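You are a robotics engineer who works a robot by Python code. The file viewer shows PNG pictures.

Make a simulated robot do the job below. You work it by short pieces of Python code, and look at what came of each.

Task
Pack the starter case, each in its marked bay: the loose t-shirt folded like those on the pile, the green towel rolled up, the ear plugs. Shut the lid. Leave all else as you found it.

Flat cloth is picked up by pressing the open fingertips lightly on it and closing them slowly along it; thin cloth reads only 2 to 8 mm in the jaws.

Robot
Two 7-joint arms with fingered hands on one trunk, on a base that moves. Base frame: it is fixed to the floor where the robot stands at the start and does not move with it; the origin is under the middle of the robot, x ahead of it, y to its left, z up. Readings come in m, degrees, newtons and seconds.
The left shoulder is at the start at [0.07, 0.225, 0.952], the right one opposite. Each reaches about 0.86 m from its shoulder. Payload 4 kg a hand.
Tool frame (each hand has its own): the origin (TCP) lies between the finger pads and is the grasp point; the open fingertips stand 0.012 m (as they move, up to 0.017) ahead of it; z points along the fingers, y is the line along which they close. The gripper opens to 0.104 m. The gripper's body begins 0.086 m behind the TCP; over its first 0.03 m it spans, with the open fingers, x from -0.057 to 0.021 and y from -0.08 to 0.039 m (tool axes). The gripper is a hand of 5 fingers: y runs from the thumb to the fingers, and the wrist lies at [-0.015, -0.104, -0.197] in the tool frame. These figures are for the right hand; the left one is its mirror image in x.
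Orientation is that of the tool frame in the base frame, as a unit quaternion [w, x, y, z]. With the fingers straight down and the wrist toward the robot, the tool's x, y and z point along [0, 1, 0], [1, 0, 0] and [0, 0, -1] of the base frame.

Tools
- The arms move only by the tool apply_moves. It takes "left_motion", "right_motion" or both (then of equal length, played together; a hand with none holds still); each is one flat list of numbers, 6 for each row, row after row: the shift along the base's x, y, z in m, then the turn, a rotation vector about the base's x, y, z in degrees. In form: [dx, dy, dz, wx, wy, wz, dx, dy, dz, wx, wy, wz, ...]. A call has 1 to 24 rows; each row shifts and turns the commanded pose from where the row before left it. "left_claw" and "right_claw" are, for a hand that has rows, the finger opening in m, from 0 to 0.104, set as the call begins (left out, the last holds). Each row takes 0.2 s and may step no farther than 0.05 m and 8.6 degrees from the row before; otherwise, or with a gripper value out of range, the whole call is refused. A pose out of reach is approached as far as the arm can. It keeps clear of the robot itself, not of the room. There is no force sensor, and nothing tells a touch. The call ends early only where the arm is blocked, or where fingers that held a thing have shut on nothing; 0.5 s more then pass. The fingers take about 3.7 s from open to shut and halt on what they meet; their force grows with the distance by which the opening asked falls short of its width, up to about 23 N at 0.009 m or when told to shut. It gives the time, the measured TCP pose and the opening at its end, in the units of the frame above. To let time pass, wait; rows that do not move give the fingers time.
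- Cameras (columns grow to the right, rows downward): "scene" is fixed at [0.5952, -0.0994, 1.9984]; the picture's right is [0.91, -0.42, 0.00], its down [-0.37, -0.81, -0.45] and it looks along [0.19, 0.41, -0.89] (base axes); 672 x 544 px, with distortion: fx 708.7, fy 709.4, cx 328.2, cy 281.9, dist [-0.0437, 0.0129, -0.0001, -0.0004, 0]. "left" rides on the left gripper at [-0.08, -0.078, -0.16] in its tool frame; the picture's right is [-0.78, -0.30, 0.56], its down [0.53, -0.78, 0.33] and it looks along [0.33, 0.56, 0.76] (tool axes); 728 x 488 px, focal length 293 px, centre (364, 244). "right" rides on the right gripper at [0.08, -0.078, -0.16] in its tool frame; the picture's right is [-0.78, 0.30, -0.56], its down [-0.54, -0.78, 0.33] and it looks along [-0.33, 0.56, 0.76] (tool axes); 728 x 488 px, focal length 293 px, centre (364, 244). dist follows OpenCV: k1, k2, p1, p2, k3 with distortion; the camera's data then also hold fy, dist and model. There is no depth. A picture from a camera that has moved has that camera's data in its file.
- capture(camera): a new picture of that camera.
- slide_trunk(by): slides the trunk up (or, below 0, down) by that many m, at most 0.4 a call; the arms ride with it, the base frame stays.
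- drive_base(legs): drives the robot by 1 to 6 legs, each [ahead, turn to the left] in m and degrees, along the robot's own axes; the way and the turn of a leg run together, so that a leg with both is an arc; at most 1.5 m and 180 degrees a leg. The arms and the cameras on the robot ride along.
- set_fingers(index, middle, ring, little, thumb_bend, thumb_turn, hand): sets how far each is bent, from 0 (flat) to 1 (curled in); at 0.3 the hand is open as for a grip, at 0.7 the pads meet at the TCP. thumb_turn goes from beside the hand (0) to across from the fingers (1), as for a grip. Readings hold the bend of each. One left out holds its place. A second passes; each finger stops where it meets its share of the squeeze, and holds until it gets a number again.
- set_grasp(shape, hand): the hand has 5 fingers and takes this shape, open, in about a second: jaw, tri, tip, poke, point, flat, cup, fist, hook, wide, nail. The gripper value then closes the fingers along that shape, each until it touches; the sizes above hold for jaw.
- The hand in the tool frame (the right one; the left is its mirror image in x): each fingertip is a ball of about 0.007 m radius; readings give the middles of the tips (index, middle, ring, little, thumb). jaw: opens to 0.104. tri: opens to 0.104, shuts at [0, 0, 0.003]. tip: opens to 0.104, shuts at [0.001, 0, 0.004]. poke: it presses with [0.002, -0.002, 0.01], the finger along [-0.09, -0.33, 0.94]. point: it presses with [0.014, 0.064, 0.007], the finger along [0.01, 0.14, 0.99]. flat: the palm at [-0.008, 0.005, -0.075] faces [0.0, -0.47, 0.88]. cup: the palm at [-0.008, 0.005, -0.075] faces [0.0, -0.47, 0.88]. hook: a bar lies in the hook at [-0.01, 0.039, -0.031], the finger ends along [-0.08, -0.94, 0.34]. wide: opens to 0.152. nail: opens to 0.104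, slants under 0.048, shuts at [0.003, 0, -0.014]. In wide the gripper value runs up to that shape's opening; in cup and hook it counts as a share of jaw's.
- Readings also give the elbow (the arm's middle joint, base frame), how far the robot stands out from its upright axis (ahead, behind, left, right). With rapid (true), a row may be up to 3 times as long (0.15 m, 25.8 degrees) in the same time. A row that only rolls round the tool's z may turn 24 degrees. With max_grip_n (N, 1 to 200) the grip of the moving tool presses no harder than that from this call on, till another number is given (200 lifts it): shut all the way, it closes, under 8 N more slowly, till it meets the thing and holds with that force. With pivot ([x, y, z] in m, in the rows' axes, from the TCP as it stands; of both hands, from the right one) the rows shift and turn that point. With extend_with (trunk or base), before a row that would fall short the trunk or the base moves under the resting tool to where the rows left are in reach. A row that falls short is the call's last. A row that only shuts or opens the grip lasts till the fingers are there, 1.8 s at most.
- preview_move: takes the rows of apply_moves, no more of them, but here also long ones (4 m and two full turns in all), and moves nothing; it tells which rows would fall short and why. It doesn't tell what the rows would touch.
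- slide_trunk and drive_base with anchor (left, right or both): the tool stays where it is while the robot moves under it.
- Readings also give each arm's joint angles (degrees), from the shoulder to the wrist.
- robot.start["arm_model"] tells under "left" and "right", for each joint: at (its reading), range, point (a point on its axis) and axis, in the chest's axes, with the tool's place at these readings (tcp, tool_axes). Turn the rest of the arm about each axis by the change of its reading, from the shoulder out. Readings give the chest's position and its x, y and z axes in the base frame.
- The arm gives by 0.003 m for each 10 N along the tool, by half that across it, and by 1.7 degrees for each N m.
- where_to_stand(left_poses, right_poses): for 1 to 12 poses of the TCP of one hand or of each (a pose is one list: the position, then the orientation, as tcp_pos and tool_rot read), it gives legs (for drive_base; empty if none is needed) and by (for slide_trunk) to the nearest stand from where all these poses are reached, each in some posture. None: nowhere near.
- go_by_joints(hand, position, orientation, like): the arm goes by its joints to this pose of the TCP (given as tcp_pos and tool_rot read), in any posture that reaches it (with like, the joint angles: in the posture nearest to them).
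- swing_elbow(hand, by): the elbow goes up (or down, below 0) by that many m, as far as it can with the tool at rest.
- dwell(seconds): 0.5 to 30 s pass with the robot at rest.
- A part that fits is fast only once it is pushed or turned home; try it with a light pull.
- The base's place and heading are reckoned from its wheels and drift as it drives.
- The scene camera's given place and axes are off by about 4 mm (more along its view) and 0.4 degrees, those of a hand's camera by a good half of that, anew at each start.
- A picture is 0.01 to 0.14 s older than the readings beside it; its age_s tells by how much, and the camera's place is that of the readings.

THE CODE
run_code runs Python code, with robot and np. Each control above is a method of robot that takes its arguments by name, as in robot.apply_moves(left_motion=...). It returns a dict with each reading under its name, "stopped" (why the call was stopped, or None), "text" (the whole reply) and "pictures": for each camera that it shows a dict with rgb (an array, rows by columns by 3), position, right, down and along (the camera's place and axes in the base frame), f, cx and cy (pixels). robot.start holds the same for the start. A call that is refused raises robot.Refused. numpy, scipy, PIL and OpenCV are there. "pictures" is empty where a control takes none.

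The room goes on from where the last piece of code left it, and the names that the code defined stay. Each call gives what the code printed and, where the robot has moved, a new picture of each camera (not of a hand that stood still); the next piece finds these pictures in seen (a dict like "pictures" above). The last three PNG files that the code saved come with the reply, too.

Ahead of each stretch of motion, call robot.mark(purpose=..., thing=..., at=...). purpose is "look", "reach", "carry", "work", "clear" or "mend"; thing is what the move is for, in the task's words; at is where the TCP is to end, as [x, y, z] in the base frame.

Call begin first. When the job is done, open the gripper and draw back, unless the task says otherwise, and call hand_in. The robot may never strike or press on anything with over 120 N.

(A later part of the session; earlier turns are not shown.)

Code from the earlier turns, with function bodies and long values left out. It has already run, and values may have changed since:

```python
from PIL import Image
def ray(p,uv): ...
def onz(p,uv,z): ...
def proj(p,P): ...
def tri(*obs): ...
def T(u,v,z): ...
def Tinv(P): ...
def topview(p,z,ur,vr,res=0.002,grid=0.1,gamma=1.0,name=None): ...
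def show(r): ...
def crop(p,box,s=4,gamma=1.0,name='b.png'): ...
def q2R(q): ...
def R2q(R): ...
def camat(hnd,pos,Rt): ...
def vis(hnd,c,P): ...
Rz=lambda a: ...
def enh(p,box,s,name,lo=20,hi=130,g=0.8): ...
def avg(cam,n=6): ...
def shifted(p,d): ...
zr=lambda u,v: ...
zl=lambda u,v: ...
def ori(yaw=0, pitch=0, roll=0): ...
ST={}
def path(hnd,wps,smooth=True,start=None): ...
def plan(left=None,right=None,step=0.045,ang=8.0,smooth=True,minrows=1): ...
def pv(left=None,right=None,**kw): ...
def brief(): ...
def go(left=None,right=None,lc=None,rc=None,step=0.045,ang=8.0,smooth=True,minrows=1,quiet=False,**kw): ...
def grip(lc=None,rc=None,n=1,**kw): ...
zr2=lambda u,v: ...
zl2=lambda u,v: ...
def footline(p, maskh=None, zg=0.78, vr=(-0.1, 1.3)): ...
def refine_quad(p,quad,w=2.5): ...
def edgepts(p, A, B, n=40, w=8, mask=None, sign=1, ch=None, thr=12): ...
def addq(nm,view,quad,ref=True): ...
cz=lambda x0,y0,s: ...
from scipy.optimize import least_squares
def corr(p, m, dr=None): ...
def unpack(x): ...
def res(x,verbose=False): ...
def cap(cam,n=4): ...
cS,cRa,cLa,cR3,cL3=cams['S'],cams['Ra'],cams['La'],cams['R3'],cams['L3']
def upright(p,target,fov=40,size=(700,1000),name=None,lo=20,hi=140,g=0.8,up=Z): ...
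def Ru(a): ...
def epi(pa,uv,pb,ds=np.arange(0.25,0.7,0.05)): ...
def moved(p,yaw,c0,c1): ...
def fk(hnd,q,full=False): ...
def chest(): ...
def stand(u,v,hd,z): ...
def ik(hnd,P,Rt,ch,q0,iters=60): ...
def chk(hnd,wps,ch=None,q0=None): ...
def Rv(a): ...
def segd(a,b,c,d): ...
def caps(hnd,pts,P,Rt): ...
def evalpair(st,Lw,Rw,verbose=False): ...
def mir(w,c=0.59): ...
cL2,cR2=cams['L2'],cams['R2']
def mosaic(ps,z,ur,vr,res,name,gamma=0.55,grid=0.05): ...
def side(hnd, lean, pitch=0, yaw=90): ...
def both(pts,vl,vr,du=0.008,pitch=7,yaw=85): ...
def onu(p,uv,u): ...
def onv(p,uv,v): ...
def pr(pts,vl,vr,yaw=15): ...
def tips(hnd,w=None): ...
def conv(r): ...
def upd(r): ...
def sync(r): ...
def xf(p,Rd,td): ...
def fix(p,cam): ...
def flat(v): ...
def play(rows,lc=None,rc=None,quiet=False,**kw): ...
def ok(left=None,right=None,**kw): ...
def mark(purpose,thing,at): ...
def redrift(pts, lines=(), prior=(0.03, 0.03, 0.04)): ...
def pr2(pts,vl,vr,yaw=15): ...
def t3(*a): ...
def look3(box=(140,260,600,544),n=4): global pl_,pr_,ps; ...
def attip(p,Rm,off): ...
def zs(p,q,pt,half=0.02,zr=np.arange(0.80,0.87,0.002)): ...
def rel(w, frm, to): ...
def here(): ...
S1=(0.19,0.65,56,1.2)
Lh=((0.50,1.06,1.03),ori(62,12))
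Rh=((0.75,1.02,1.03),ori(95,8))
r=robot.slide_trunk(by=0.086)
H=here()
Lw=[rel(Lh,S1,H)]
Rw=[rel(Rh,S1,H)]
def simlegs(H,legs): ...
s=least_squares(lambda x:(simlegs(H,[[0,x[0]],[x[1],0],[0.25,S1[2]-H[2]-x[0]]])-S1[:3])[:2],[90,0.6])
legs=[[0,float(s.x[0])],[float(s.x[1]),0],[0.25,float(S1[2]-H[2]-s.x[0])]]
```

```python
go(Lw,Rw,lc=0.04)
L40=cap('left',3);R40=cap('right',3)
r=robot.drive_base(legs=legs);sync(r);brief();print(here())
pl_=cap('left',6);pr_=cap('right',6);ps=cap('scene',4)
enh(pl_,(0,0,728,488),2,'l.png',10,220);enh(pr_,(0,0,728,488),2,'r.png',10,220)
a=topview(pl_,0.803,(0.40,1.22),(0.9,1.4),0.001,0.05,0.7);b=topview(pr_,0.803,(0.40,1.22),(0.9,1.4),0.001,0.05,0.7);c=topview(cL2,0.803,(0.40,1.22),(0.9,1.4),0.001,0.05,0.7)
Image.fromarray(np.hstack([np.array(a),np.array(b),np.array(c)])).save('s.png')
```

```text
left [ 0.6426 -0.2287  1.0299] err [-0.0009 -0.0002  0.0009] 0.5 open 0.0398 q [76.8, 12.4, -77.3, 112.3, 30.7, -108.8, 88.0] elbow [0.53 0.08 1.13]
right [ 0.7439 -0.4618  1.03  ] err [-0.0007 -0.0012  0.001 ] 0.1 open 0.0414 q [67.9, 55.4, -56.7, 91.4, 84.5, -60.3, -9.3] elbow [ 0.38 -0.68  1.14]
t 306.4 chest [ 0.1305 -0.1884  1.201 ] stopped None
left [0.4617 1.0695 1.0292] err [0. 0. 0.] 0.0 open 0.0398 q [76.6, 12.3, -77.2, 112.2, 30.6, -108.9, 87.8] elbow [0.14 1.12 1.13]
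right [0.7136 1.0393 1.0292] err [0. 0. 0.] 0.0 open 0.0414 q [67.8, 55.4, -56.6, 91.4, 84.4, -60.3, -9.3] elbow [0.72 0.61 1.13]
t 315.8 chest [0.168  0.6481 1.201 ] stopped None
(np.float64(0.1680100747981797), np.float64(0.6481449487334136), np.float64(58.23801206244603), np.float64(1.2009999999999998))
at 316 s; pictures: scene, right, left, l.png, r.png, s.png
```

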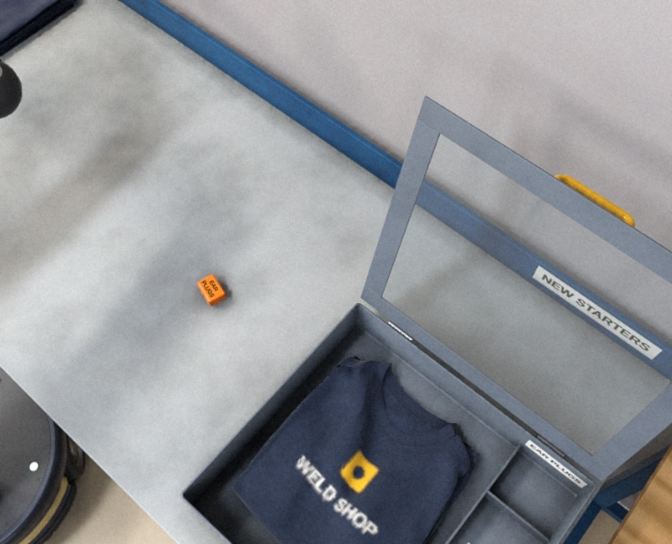

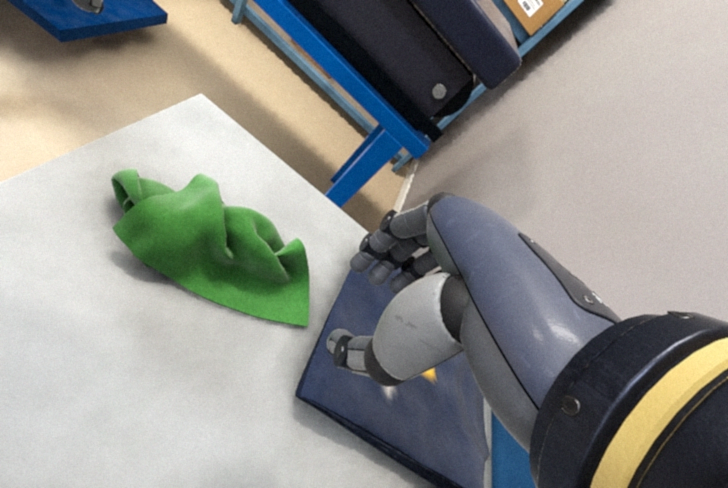

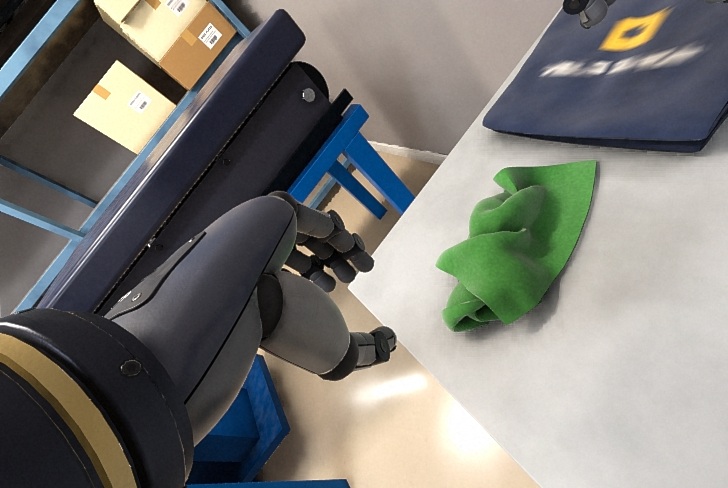

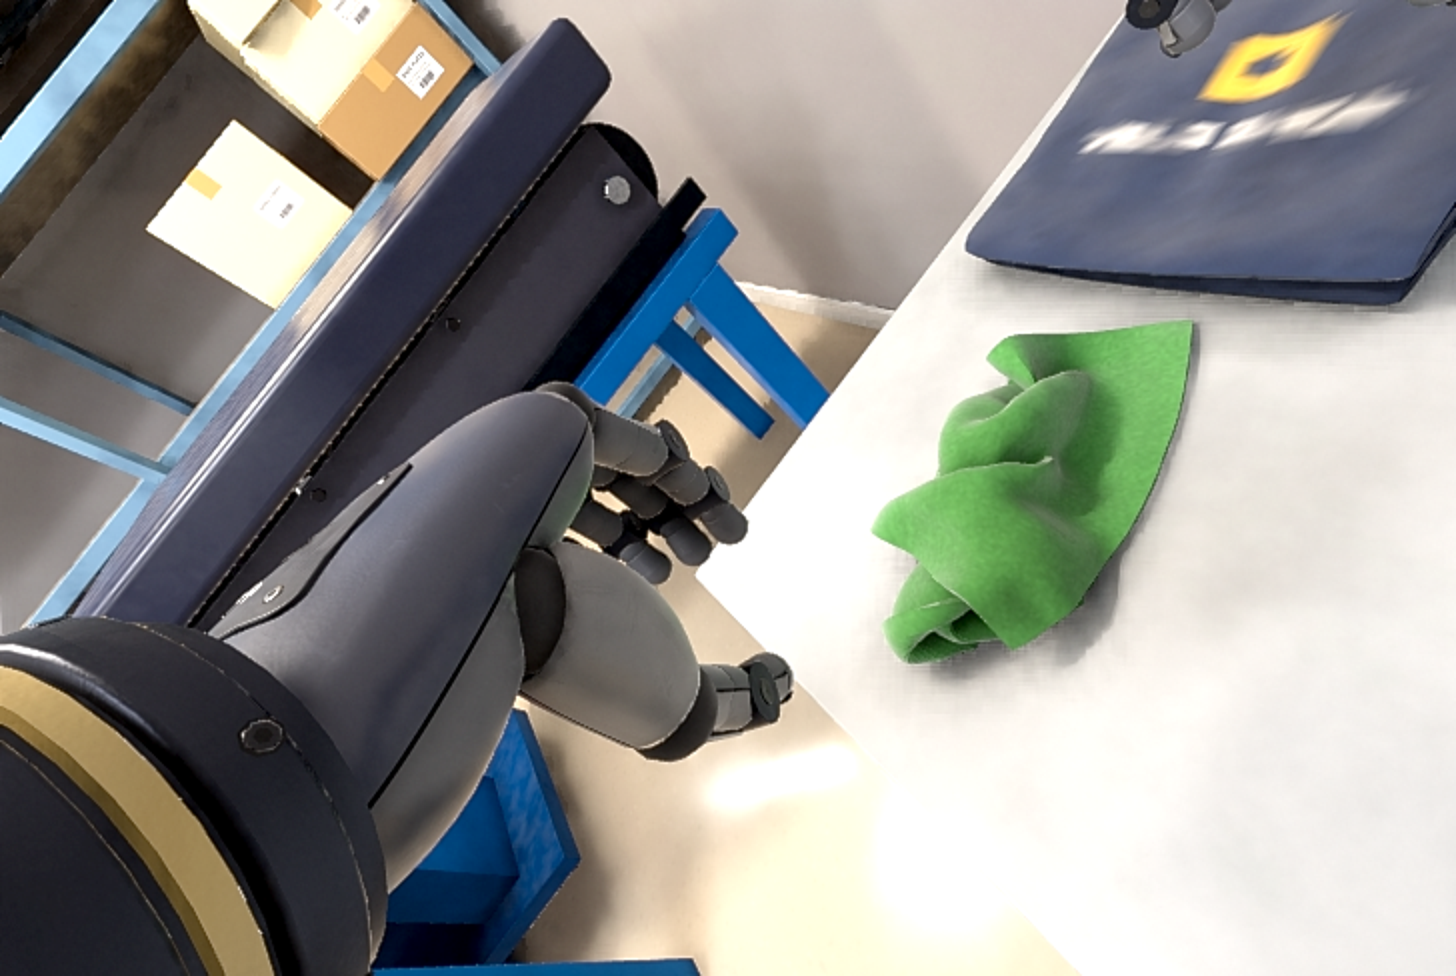

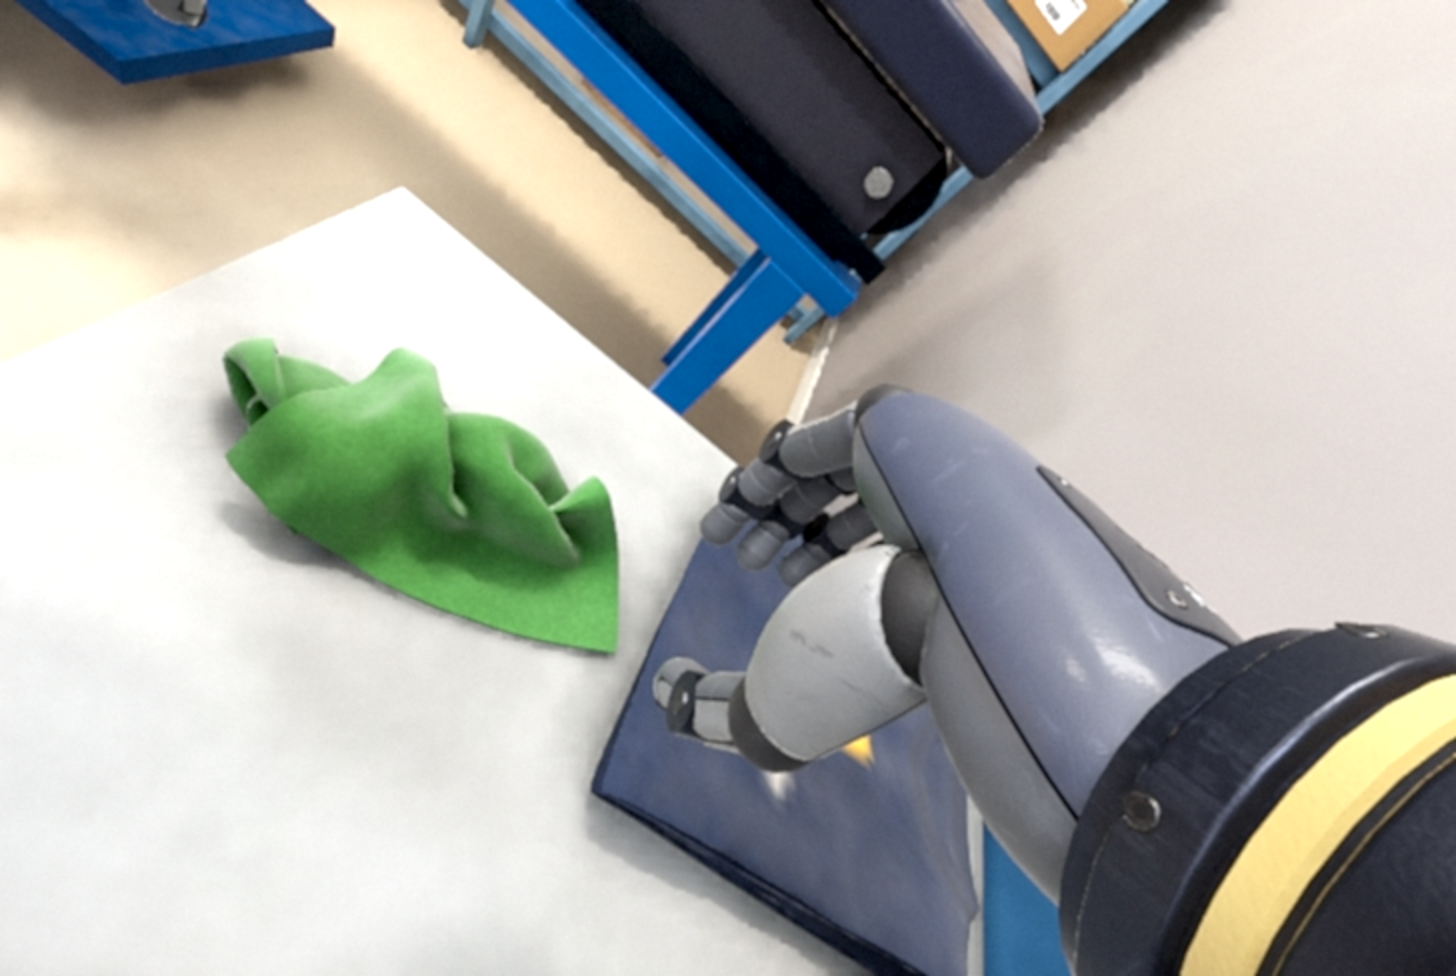

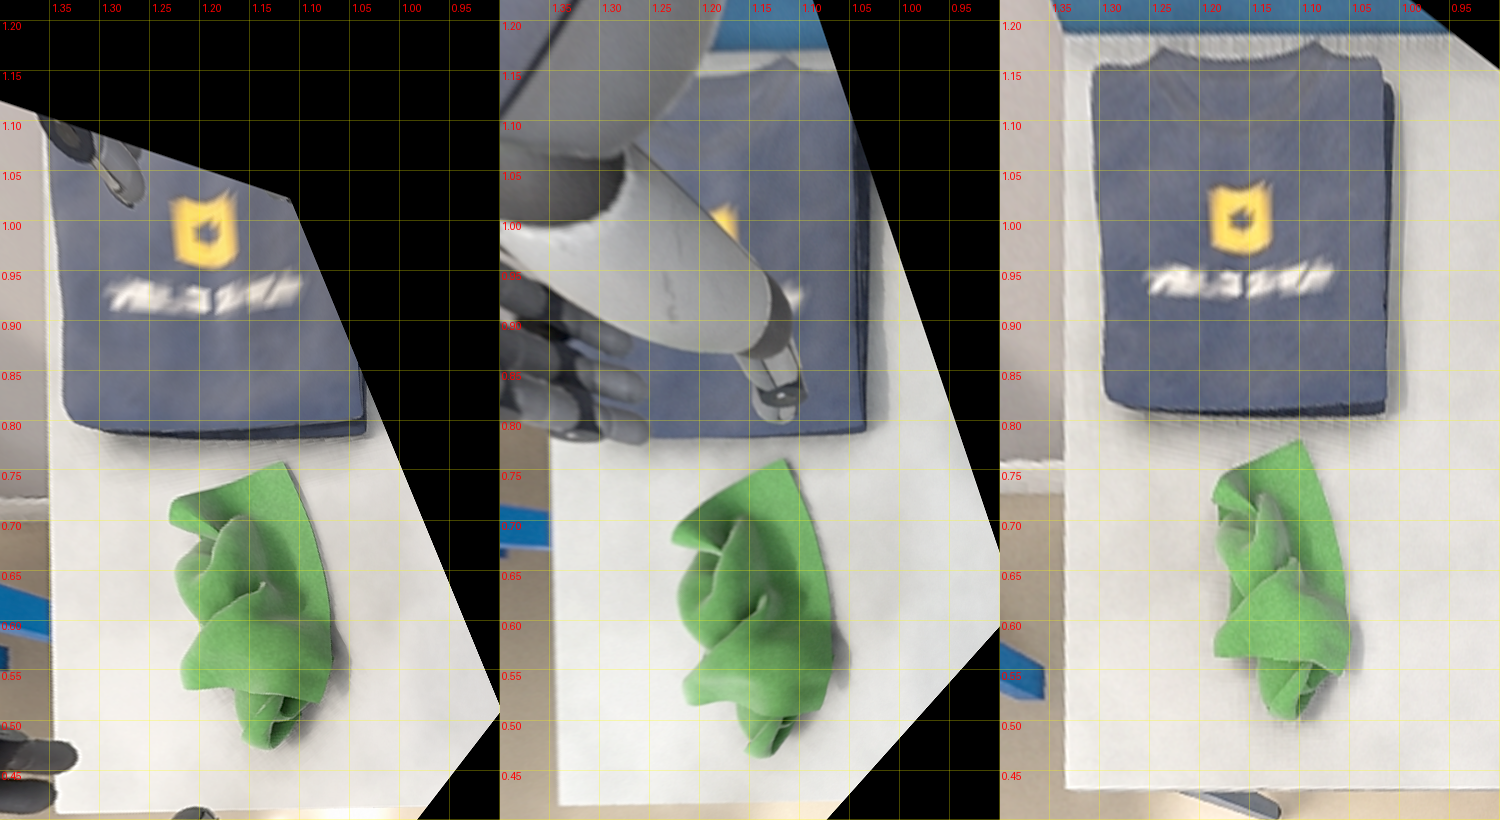

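```python
pts_=[(pl_,(695/2,575/2),(0.433,1.334,0.801)),(pr_,(402/2,186/2),(0.433,1.334,0.801)),(pl_,(1193/2,321/2),(0.778,1.099,0.804)),(pr_,(615/2,653/2),(0.778,1.099,0.804))]
FE=((0.433,0,0.801),(0.433,1.3,0.801))
ln=[(pl_,(1080/2,974/2),*FE),(pr_,(1,360/2),*FE)]
Rr,t=redrift(pts_,ln);pl_=xf(pl_,Rr,t);pr_=xf(pr_,Rr,t);print(here());brief()
print('A',t3((pl_,(1193/2,321/2)),(pr_,(615/2,653/2))))
print('B',t3((pl_,(1011/2,650/2)),(pr_,(226/2,457/2))))
print('tablecorner',t3((pl_,(695/2,575/2)),(pr_,(402/2,186/2))))
print('pile corner',t3((pl_,(1402/2,302/2)),(pr_,(593/2,791/2))))
vl=upright(pl_,T(0.57,1.09,0.83),28,(1100,800),'l.png',10,220);vr=upright(pr_,T(0.57,1.09,0.83),28,(1100,800),'r.png',10,220)
```

```text
drift [ 0.0122 -0.0089] -0.8148274944637505 res [ 0.8 -2.2 -0.4 -2.   0.5 -1.3 -1.7 -1.3] 0.8502816778019116
(np.float64(0.18019492775610957), np.float64(0.6392782533214546), np.float64(57.42318456798229), np.float64(1.2009999999999998))
left [0.4799 1.0564 1.0292] err [-0.  0.  0.] 0.0 open 0.0398 q [76.6, 12.3, -77.2, 112.2, 30.6, -108.9, 87.8] elbow [0.16 1.12 1.13]
right [0.7313 1.0226 1.0292] err [ 0. -0.  0.] 0.0 open 0.0414 q [67.8, 55.4, -56.6, 91.4, 84.4, -60.3, -9.3] elbow [0.73 0.59 1.13]
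t 315.8 chest [0.1802 0.6393 1.201 ] stopped None
A (array([0.7848, 1.1043, 0.7924]), [0.0001, 0.0001])
B (array([0.534 , 1.0629, 0.8129]), [0.0004, 0.0004])
tablecorner (array([0.4259, 1.3498, 0.7844]), [0.0004, 0.0004])
pile corner (array([0.8115, 1.018 , 0.7966]), [0.0009, 0.0009])
at 316 s; pictures: l.png, r.png
```

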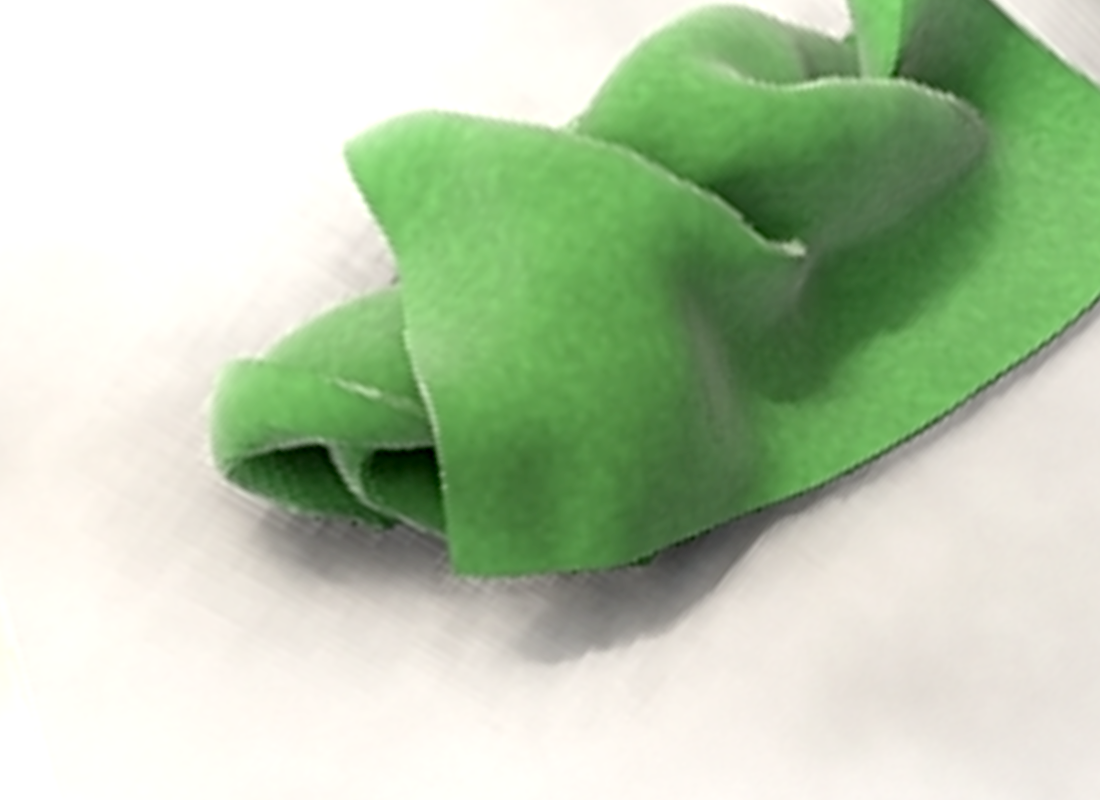

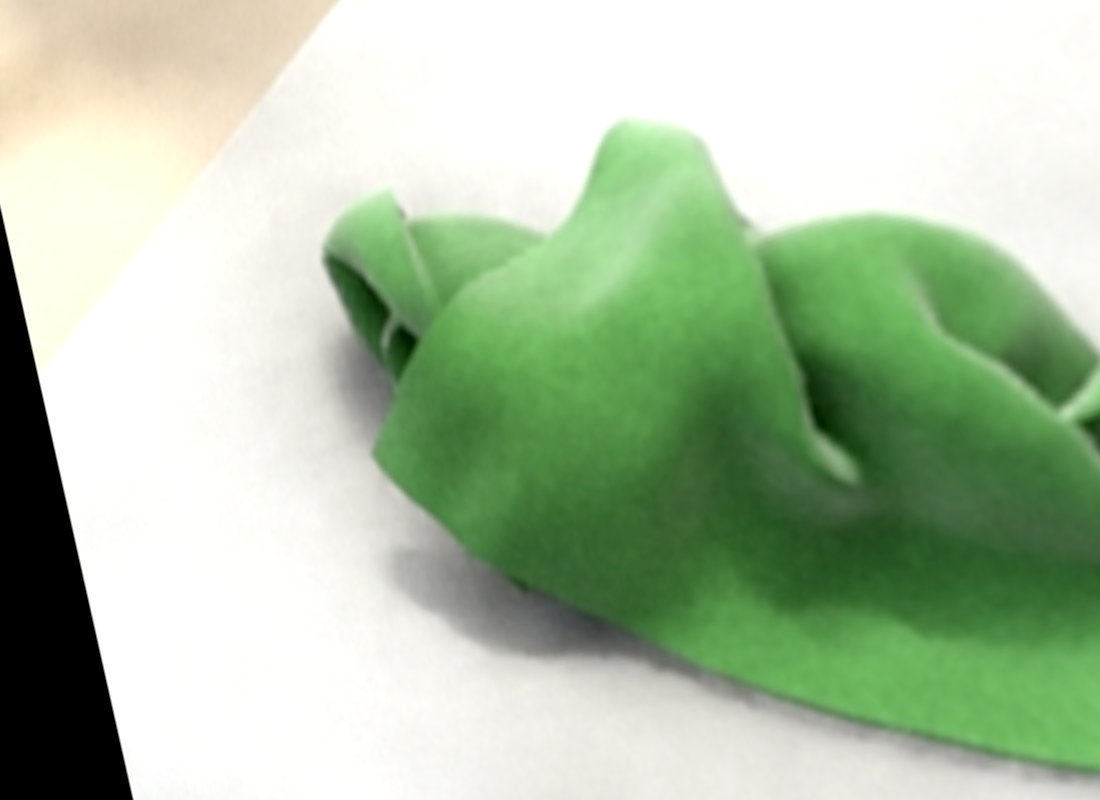

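```python
th8=[0,-0.047,0.003]
LB=attip((0.541,1.032,0.8125),ori(70,40),th8)
Lw=[((0.51,1.04,0.93),ori(66,28)),LB]
Rw=[((0.742,1.09,0.93),ori(102,3)),((0.747,1.121,0.845),ori(106,0))]
print(np.round(LB[0],3));print(evalpair(here(),Lw,Rw,True))
g,t=ok(Lw,Rw);print(t)
if g:
    mark('reach','green towel',(0.747,1.121,0.812))
    go(Lw,Rw,lc=0.08,rc=0.03,minrows=7)
    pl_=cap('left',4);pr_=cap('right',4)
    enh(pl_,(0,0,728,488),2,'l.png',10,220);enh(pr_,(0,0,728,488),2,'r.png',10,220);print(tips('left'),tips('right'))
```

```text
[0.553 1.064 0.845]
[  41.    2.  -72.  105.  -25. -102.   72.] [ 75.  42. -77.  67.  95. -51. -27.] 0.0 0.0 0.134 [0.15 1.   0.95] [0.72 0.68 1.14]
[ 35.  -4. -76.  79. -44. -88.  88.] [ 69.  28. -73.  43.  98. -52. -45.] 0.0 0.0 0.112 [0.17 0.96 0.94] [0.67 0.74 1.1 ]
(np.float64(0.0), np.float64(0.112), np.float64(0.61))
ok 5
left [0.5511 1.0648 0.8455] err [-0.0016  0.0008  0.0005] 0.2 open 0.0805 q [57.6, -3.7, -103.9, 79.3, -14.4, -99.7, 108.5] elbow [0.21 1.03 1.02]
right [0.7453 1.1217 0.846 ] err [-0.0017  0.0007  0.001 ] 0.4 open 0.0292 q [64.7, 25.7, -60.3, 43.0, 86.7, -56.2, -44.6] elbow [0.66 0.74 1.08]
t 318.2 chest [0.1791 0.6389 1.2012] stopped None
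[[0.57  1.099 0.873]
 [0.554 1.105 0.873]
 [0.536 1.108 0.876]
 [0.519 1.106 0.888]
 [0.54  1.032 0.812]] [[0.733 1.141 0.842]
 [0.75  1.146 0.842]
 [0.767 1.151 0.846]
 [0.78  1.157 0.858]
 [0.752 1.1   0.842]]
at 318 s; pictures: scene, right, left, l.png, r.png
```

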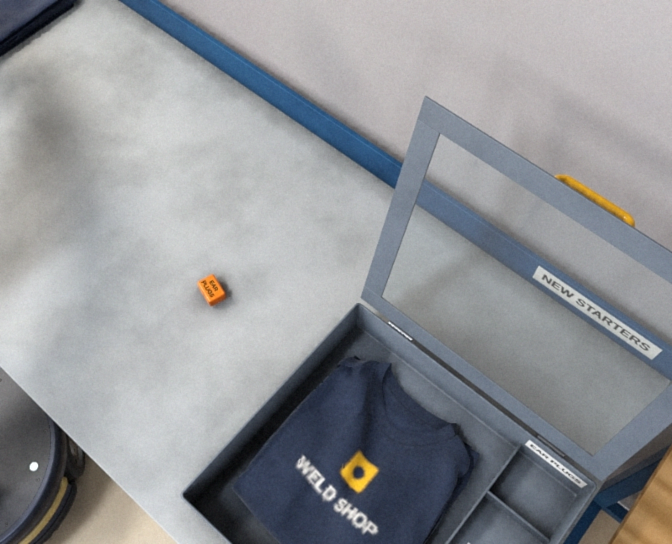

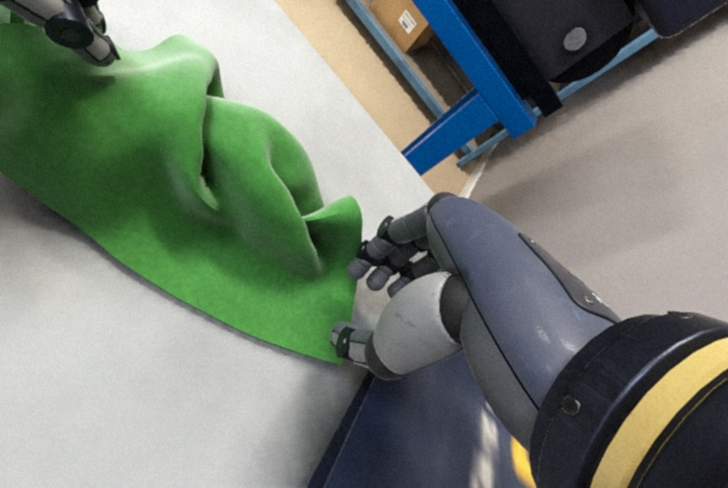

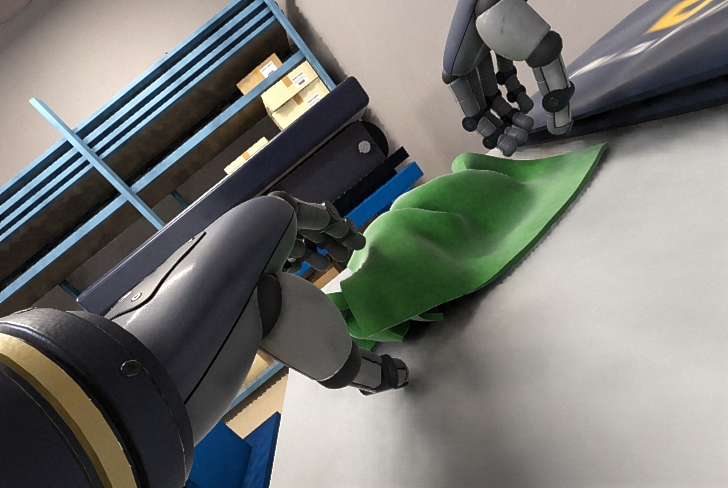

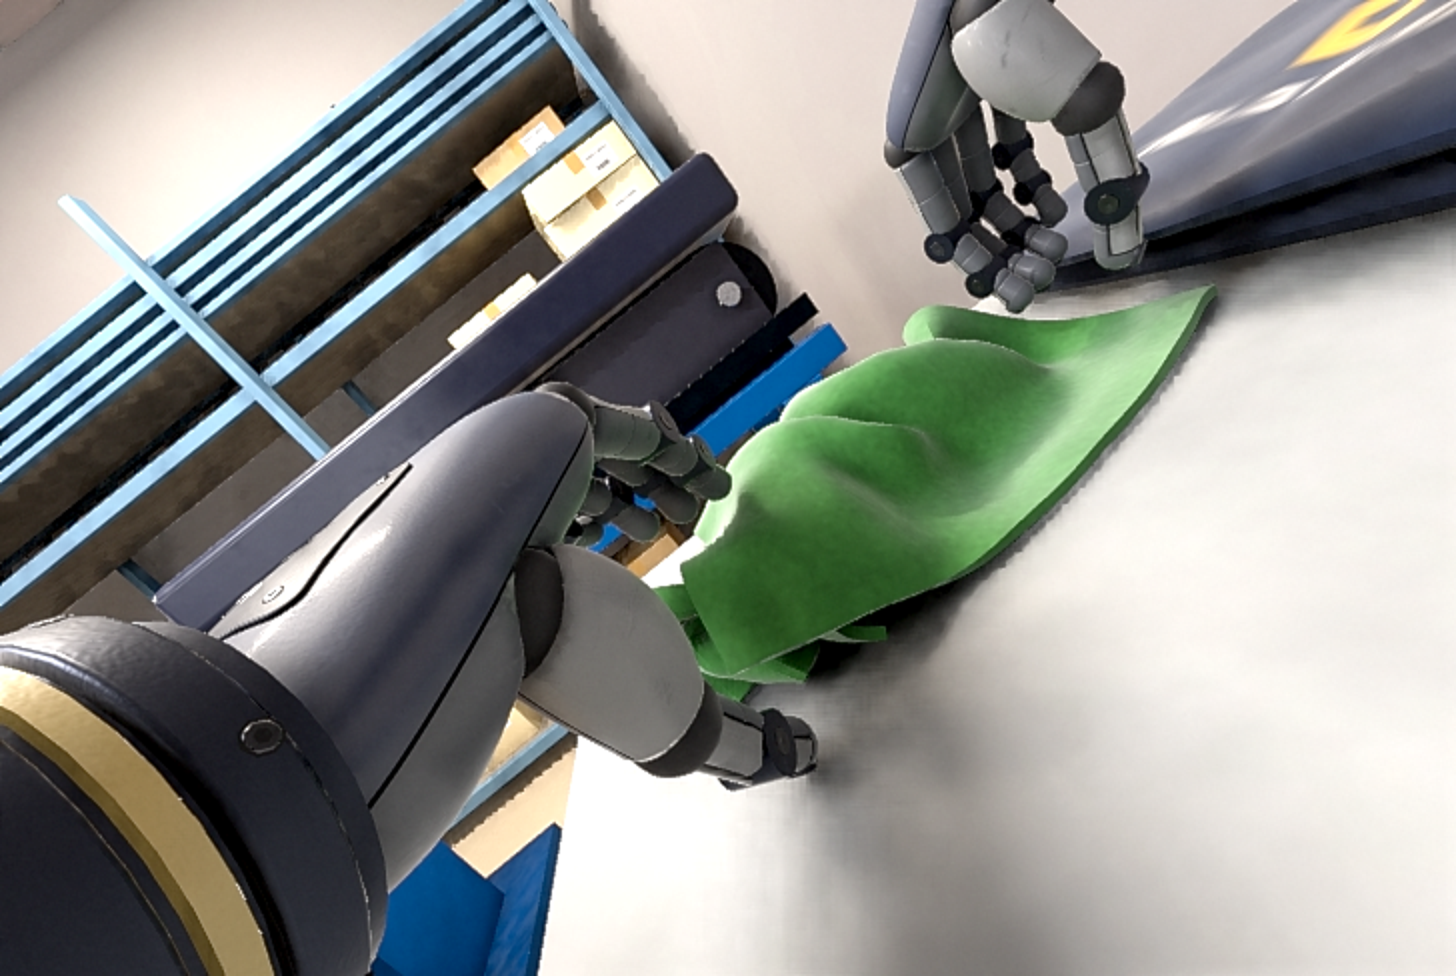

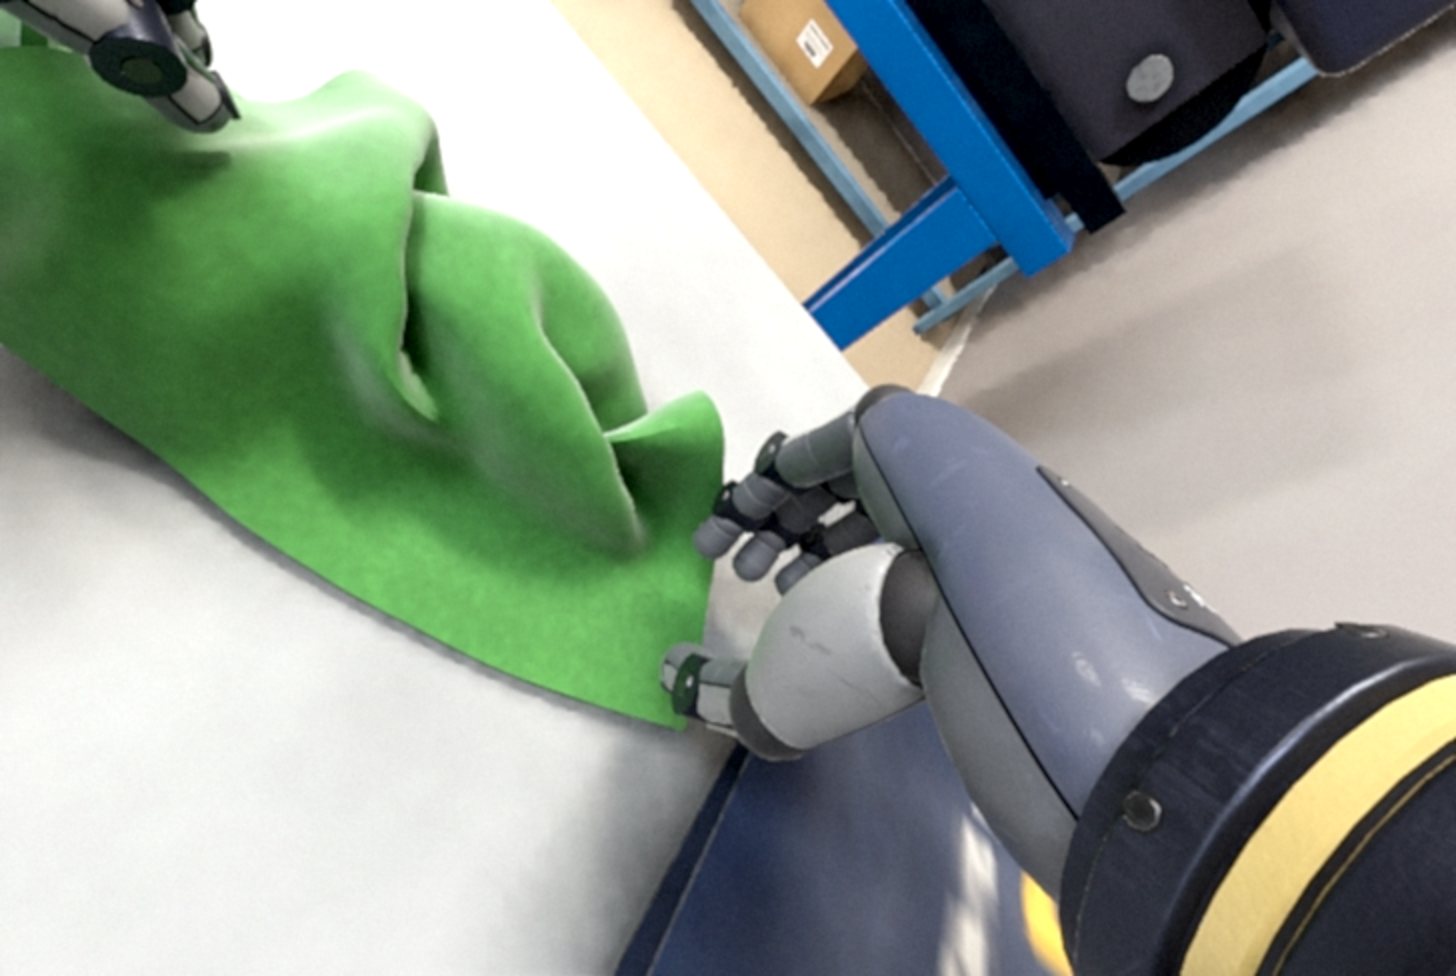

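```python
print('B',t3((vl,(452,575)),(pl_,(727/2,678/2))),t3((vr,(374,455)),(pl_,(727/2,678/2))))
print('low corner',t3((vl,(650,562)),(pl_,(886/2,638/2))),t3((vr,(524,590)),(pl_,(886/2,638/2))))
for px in [(808,680),(740,698),(886,638)]: print(px,Tinv(onz(pl_,np.array(px)/2,0.804)).round(3))
print('A',t3((pl_,(1214/2,286/2)),(pr_,(683/2,729/2))),Tinv(onz(pr_,(683/2,729/2),0.806)).round(4))
upright(pl_,T(0.56,1.07,0.825),35,(1200,800),'l.png',5,200);
im=topview(pr_,0.806,(0.62,0.84),(1.02,1.22),0.0003,0.02,0.8,'r.png')
```

```text
B (array([0.5318, 1.057 , 0.8279]), [0.0008, 0.0008]) (array([0.5341, 1.0581, 0.826 ]), [0.0036, 0.0036])
low corner (array([0.5799, 1.0508, 0.8063]), [0.0006, 0.0006]) (array([0.5812, 1.0522, 0.8044]), [0.0019, 0.0019])
(808, 680) [0.55  1.064 0.804]
(740, 698) [0.524 1.084 0.804]
(886, 638) [0.58  1.054 0.804]
A (array([0.7791, 1.1009, 0.8028]), [0.0014, 0.0014]) [0.7787 1.0989 0.806 ]
at 318 s; pictures: l.png, r.png
```

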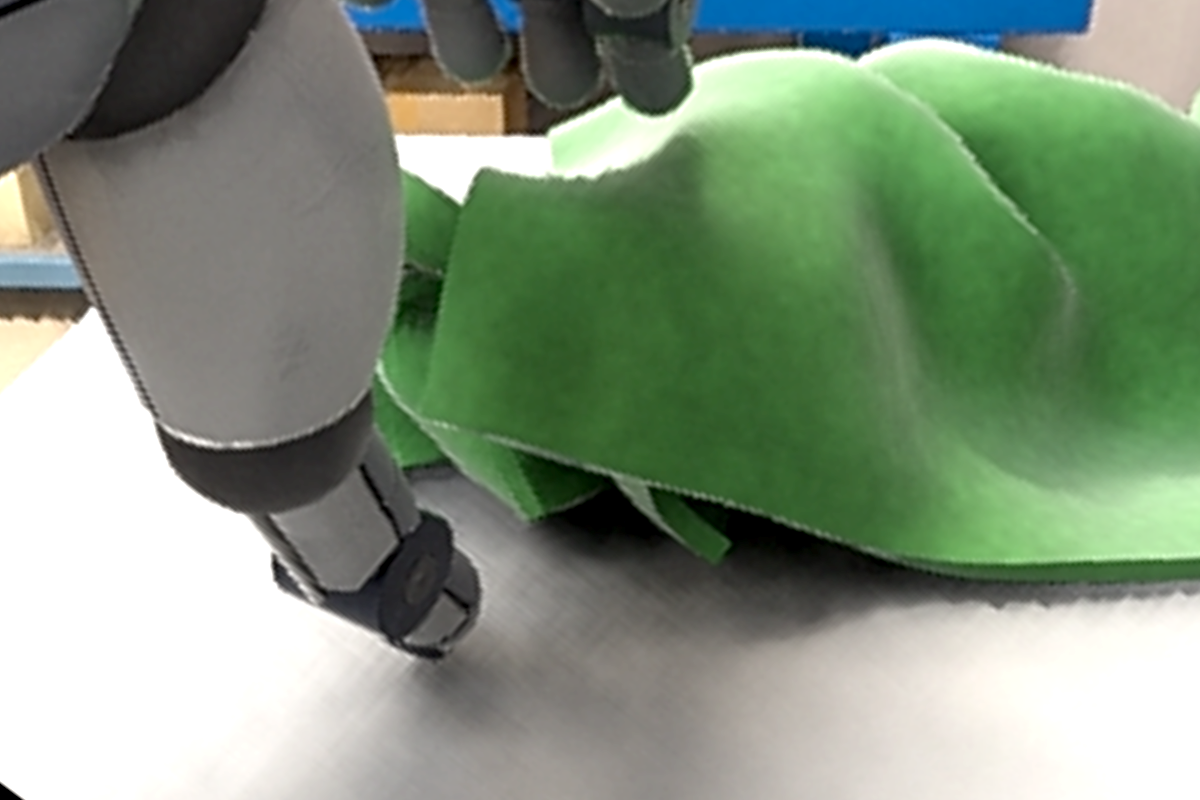

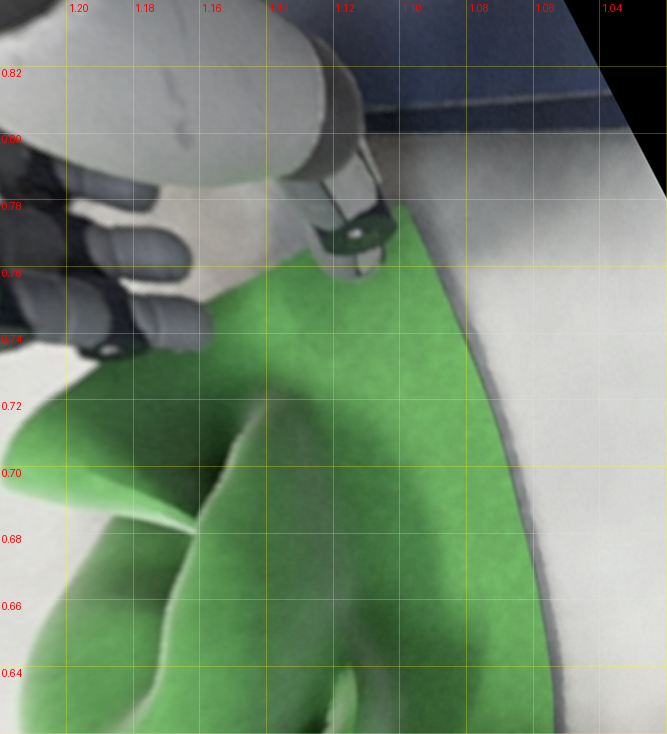

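```python
Lw=[attip((0.543,1.047,0.815),ori(70,40),th8),attip((0.547,1.067,0.816),ori(70,40),th8)]
Rw=[((0.745,1.119,0.825),ori(106,0)),((0.745,1.119,0.8125),ori(106,0))]
go(Lw,Rw,step=0.01,minrows=4,quiet=True)
pl_=cap('left',3);v1=upright(pl_,T(0.56,1.08,0.83),35,(1000,700),None,5,200)
Lw=[((0.556,1.092,0.860),ori(70,40)),((0.552,1.081,0.858),ori(70,40)),((0.549,1.074,0.853),ori(70,40))]
Rw=[((0.742,1.129,0.8125),ori(106,0)),((0.742,1.130,0.8125),ori(106,0)),((0.742,1.130,0.813),ori(106,0))]
go(Lw,Rw,lc=0,rc=0,minrows=10)
pl_=cap('left',4);pr_=cap('right',4)
v2=upright(pl_,T(0.56,1.08,0.83),35,(1000,700),None,5,200);Image.fromarray(np.vstack([v1['rgb'],v2['rgb']])).save('s.png')
enh(pl_,(0,0,728,488),2,'l.png',10,220);enh(pr_,(0,0,728,488),2,'r.png',10,220);print(tips('left'),tips('right'))
```

```text
left [0.5474 1.0748 0.8531] err [-0.0016  0.0008  0.0001] 0.2 open 0.0094 q [53.3, -1.2, -96.9, 80.9, -21.1, -97.6, 102.5] elbow [0.19 1.03 1.  ]
right [0.7399 1.1312 0.8154] err [-0.0021  0.0012  0.0024] 0.4 open 0.0 q [63.7, 20.8, -59.4, 34.6, 87.4, -53.9, -50.1] elbow [0.65 0.76 1.07]
t 322.1 chest [0.1789 0.6386 1.2019] stopped None
[[0.556 1.084 0.858]
 [0.54  1.086 0.855]
 [0.524 1.093 0.86 ]
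 [0.507 1.089 0.869]
 [0.544 1.065 0.84 ]] [[0.733 1.133 0.811]
 [0.748 1.138 0.812]
 [0.768 1.139 0.816]
 [0.781 1.144 0.828]
 [0.743 1.123 0.812]]
at 323 s; pictures: scene, right, left, s.png, l.png, r.png
```

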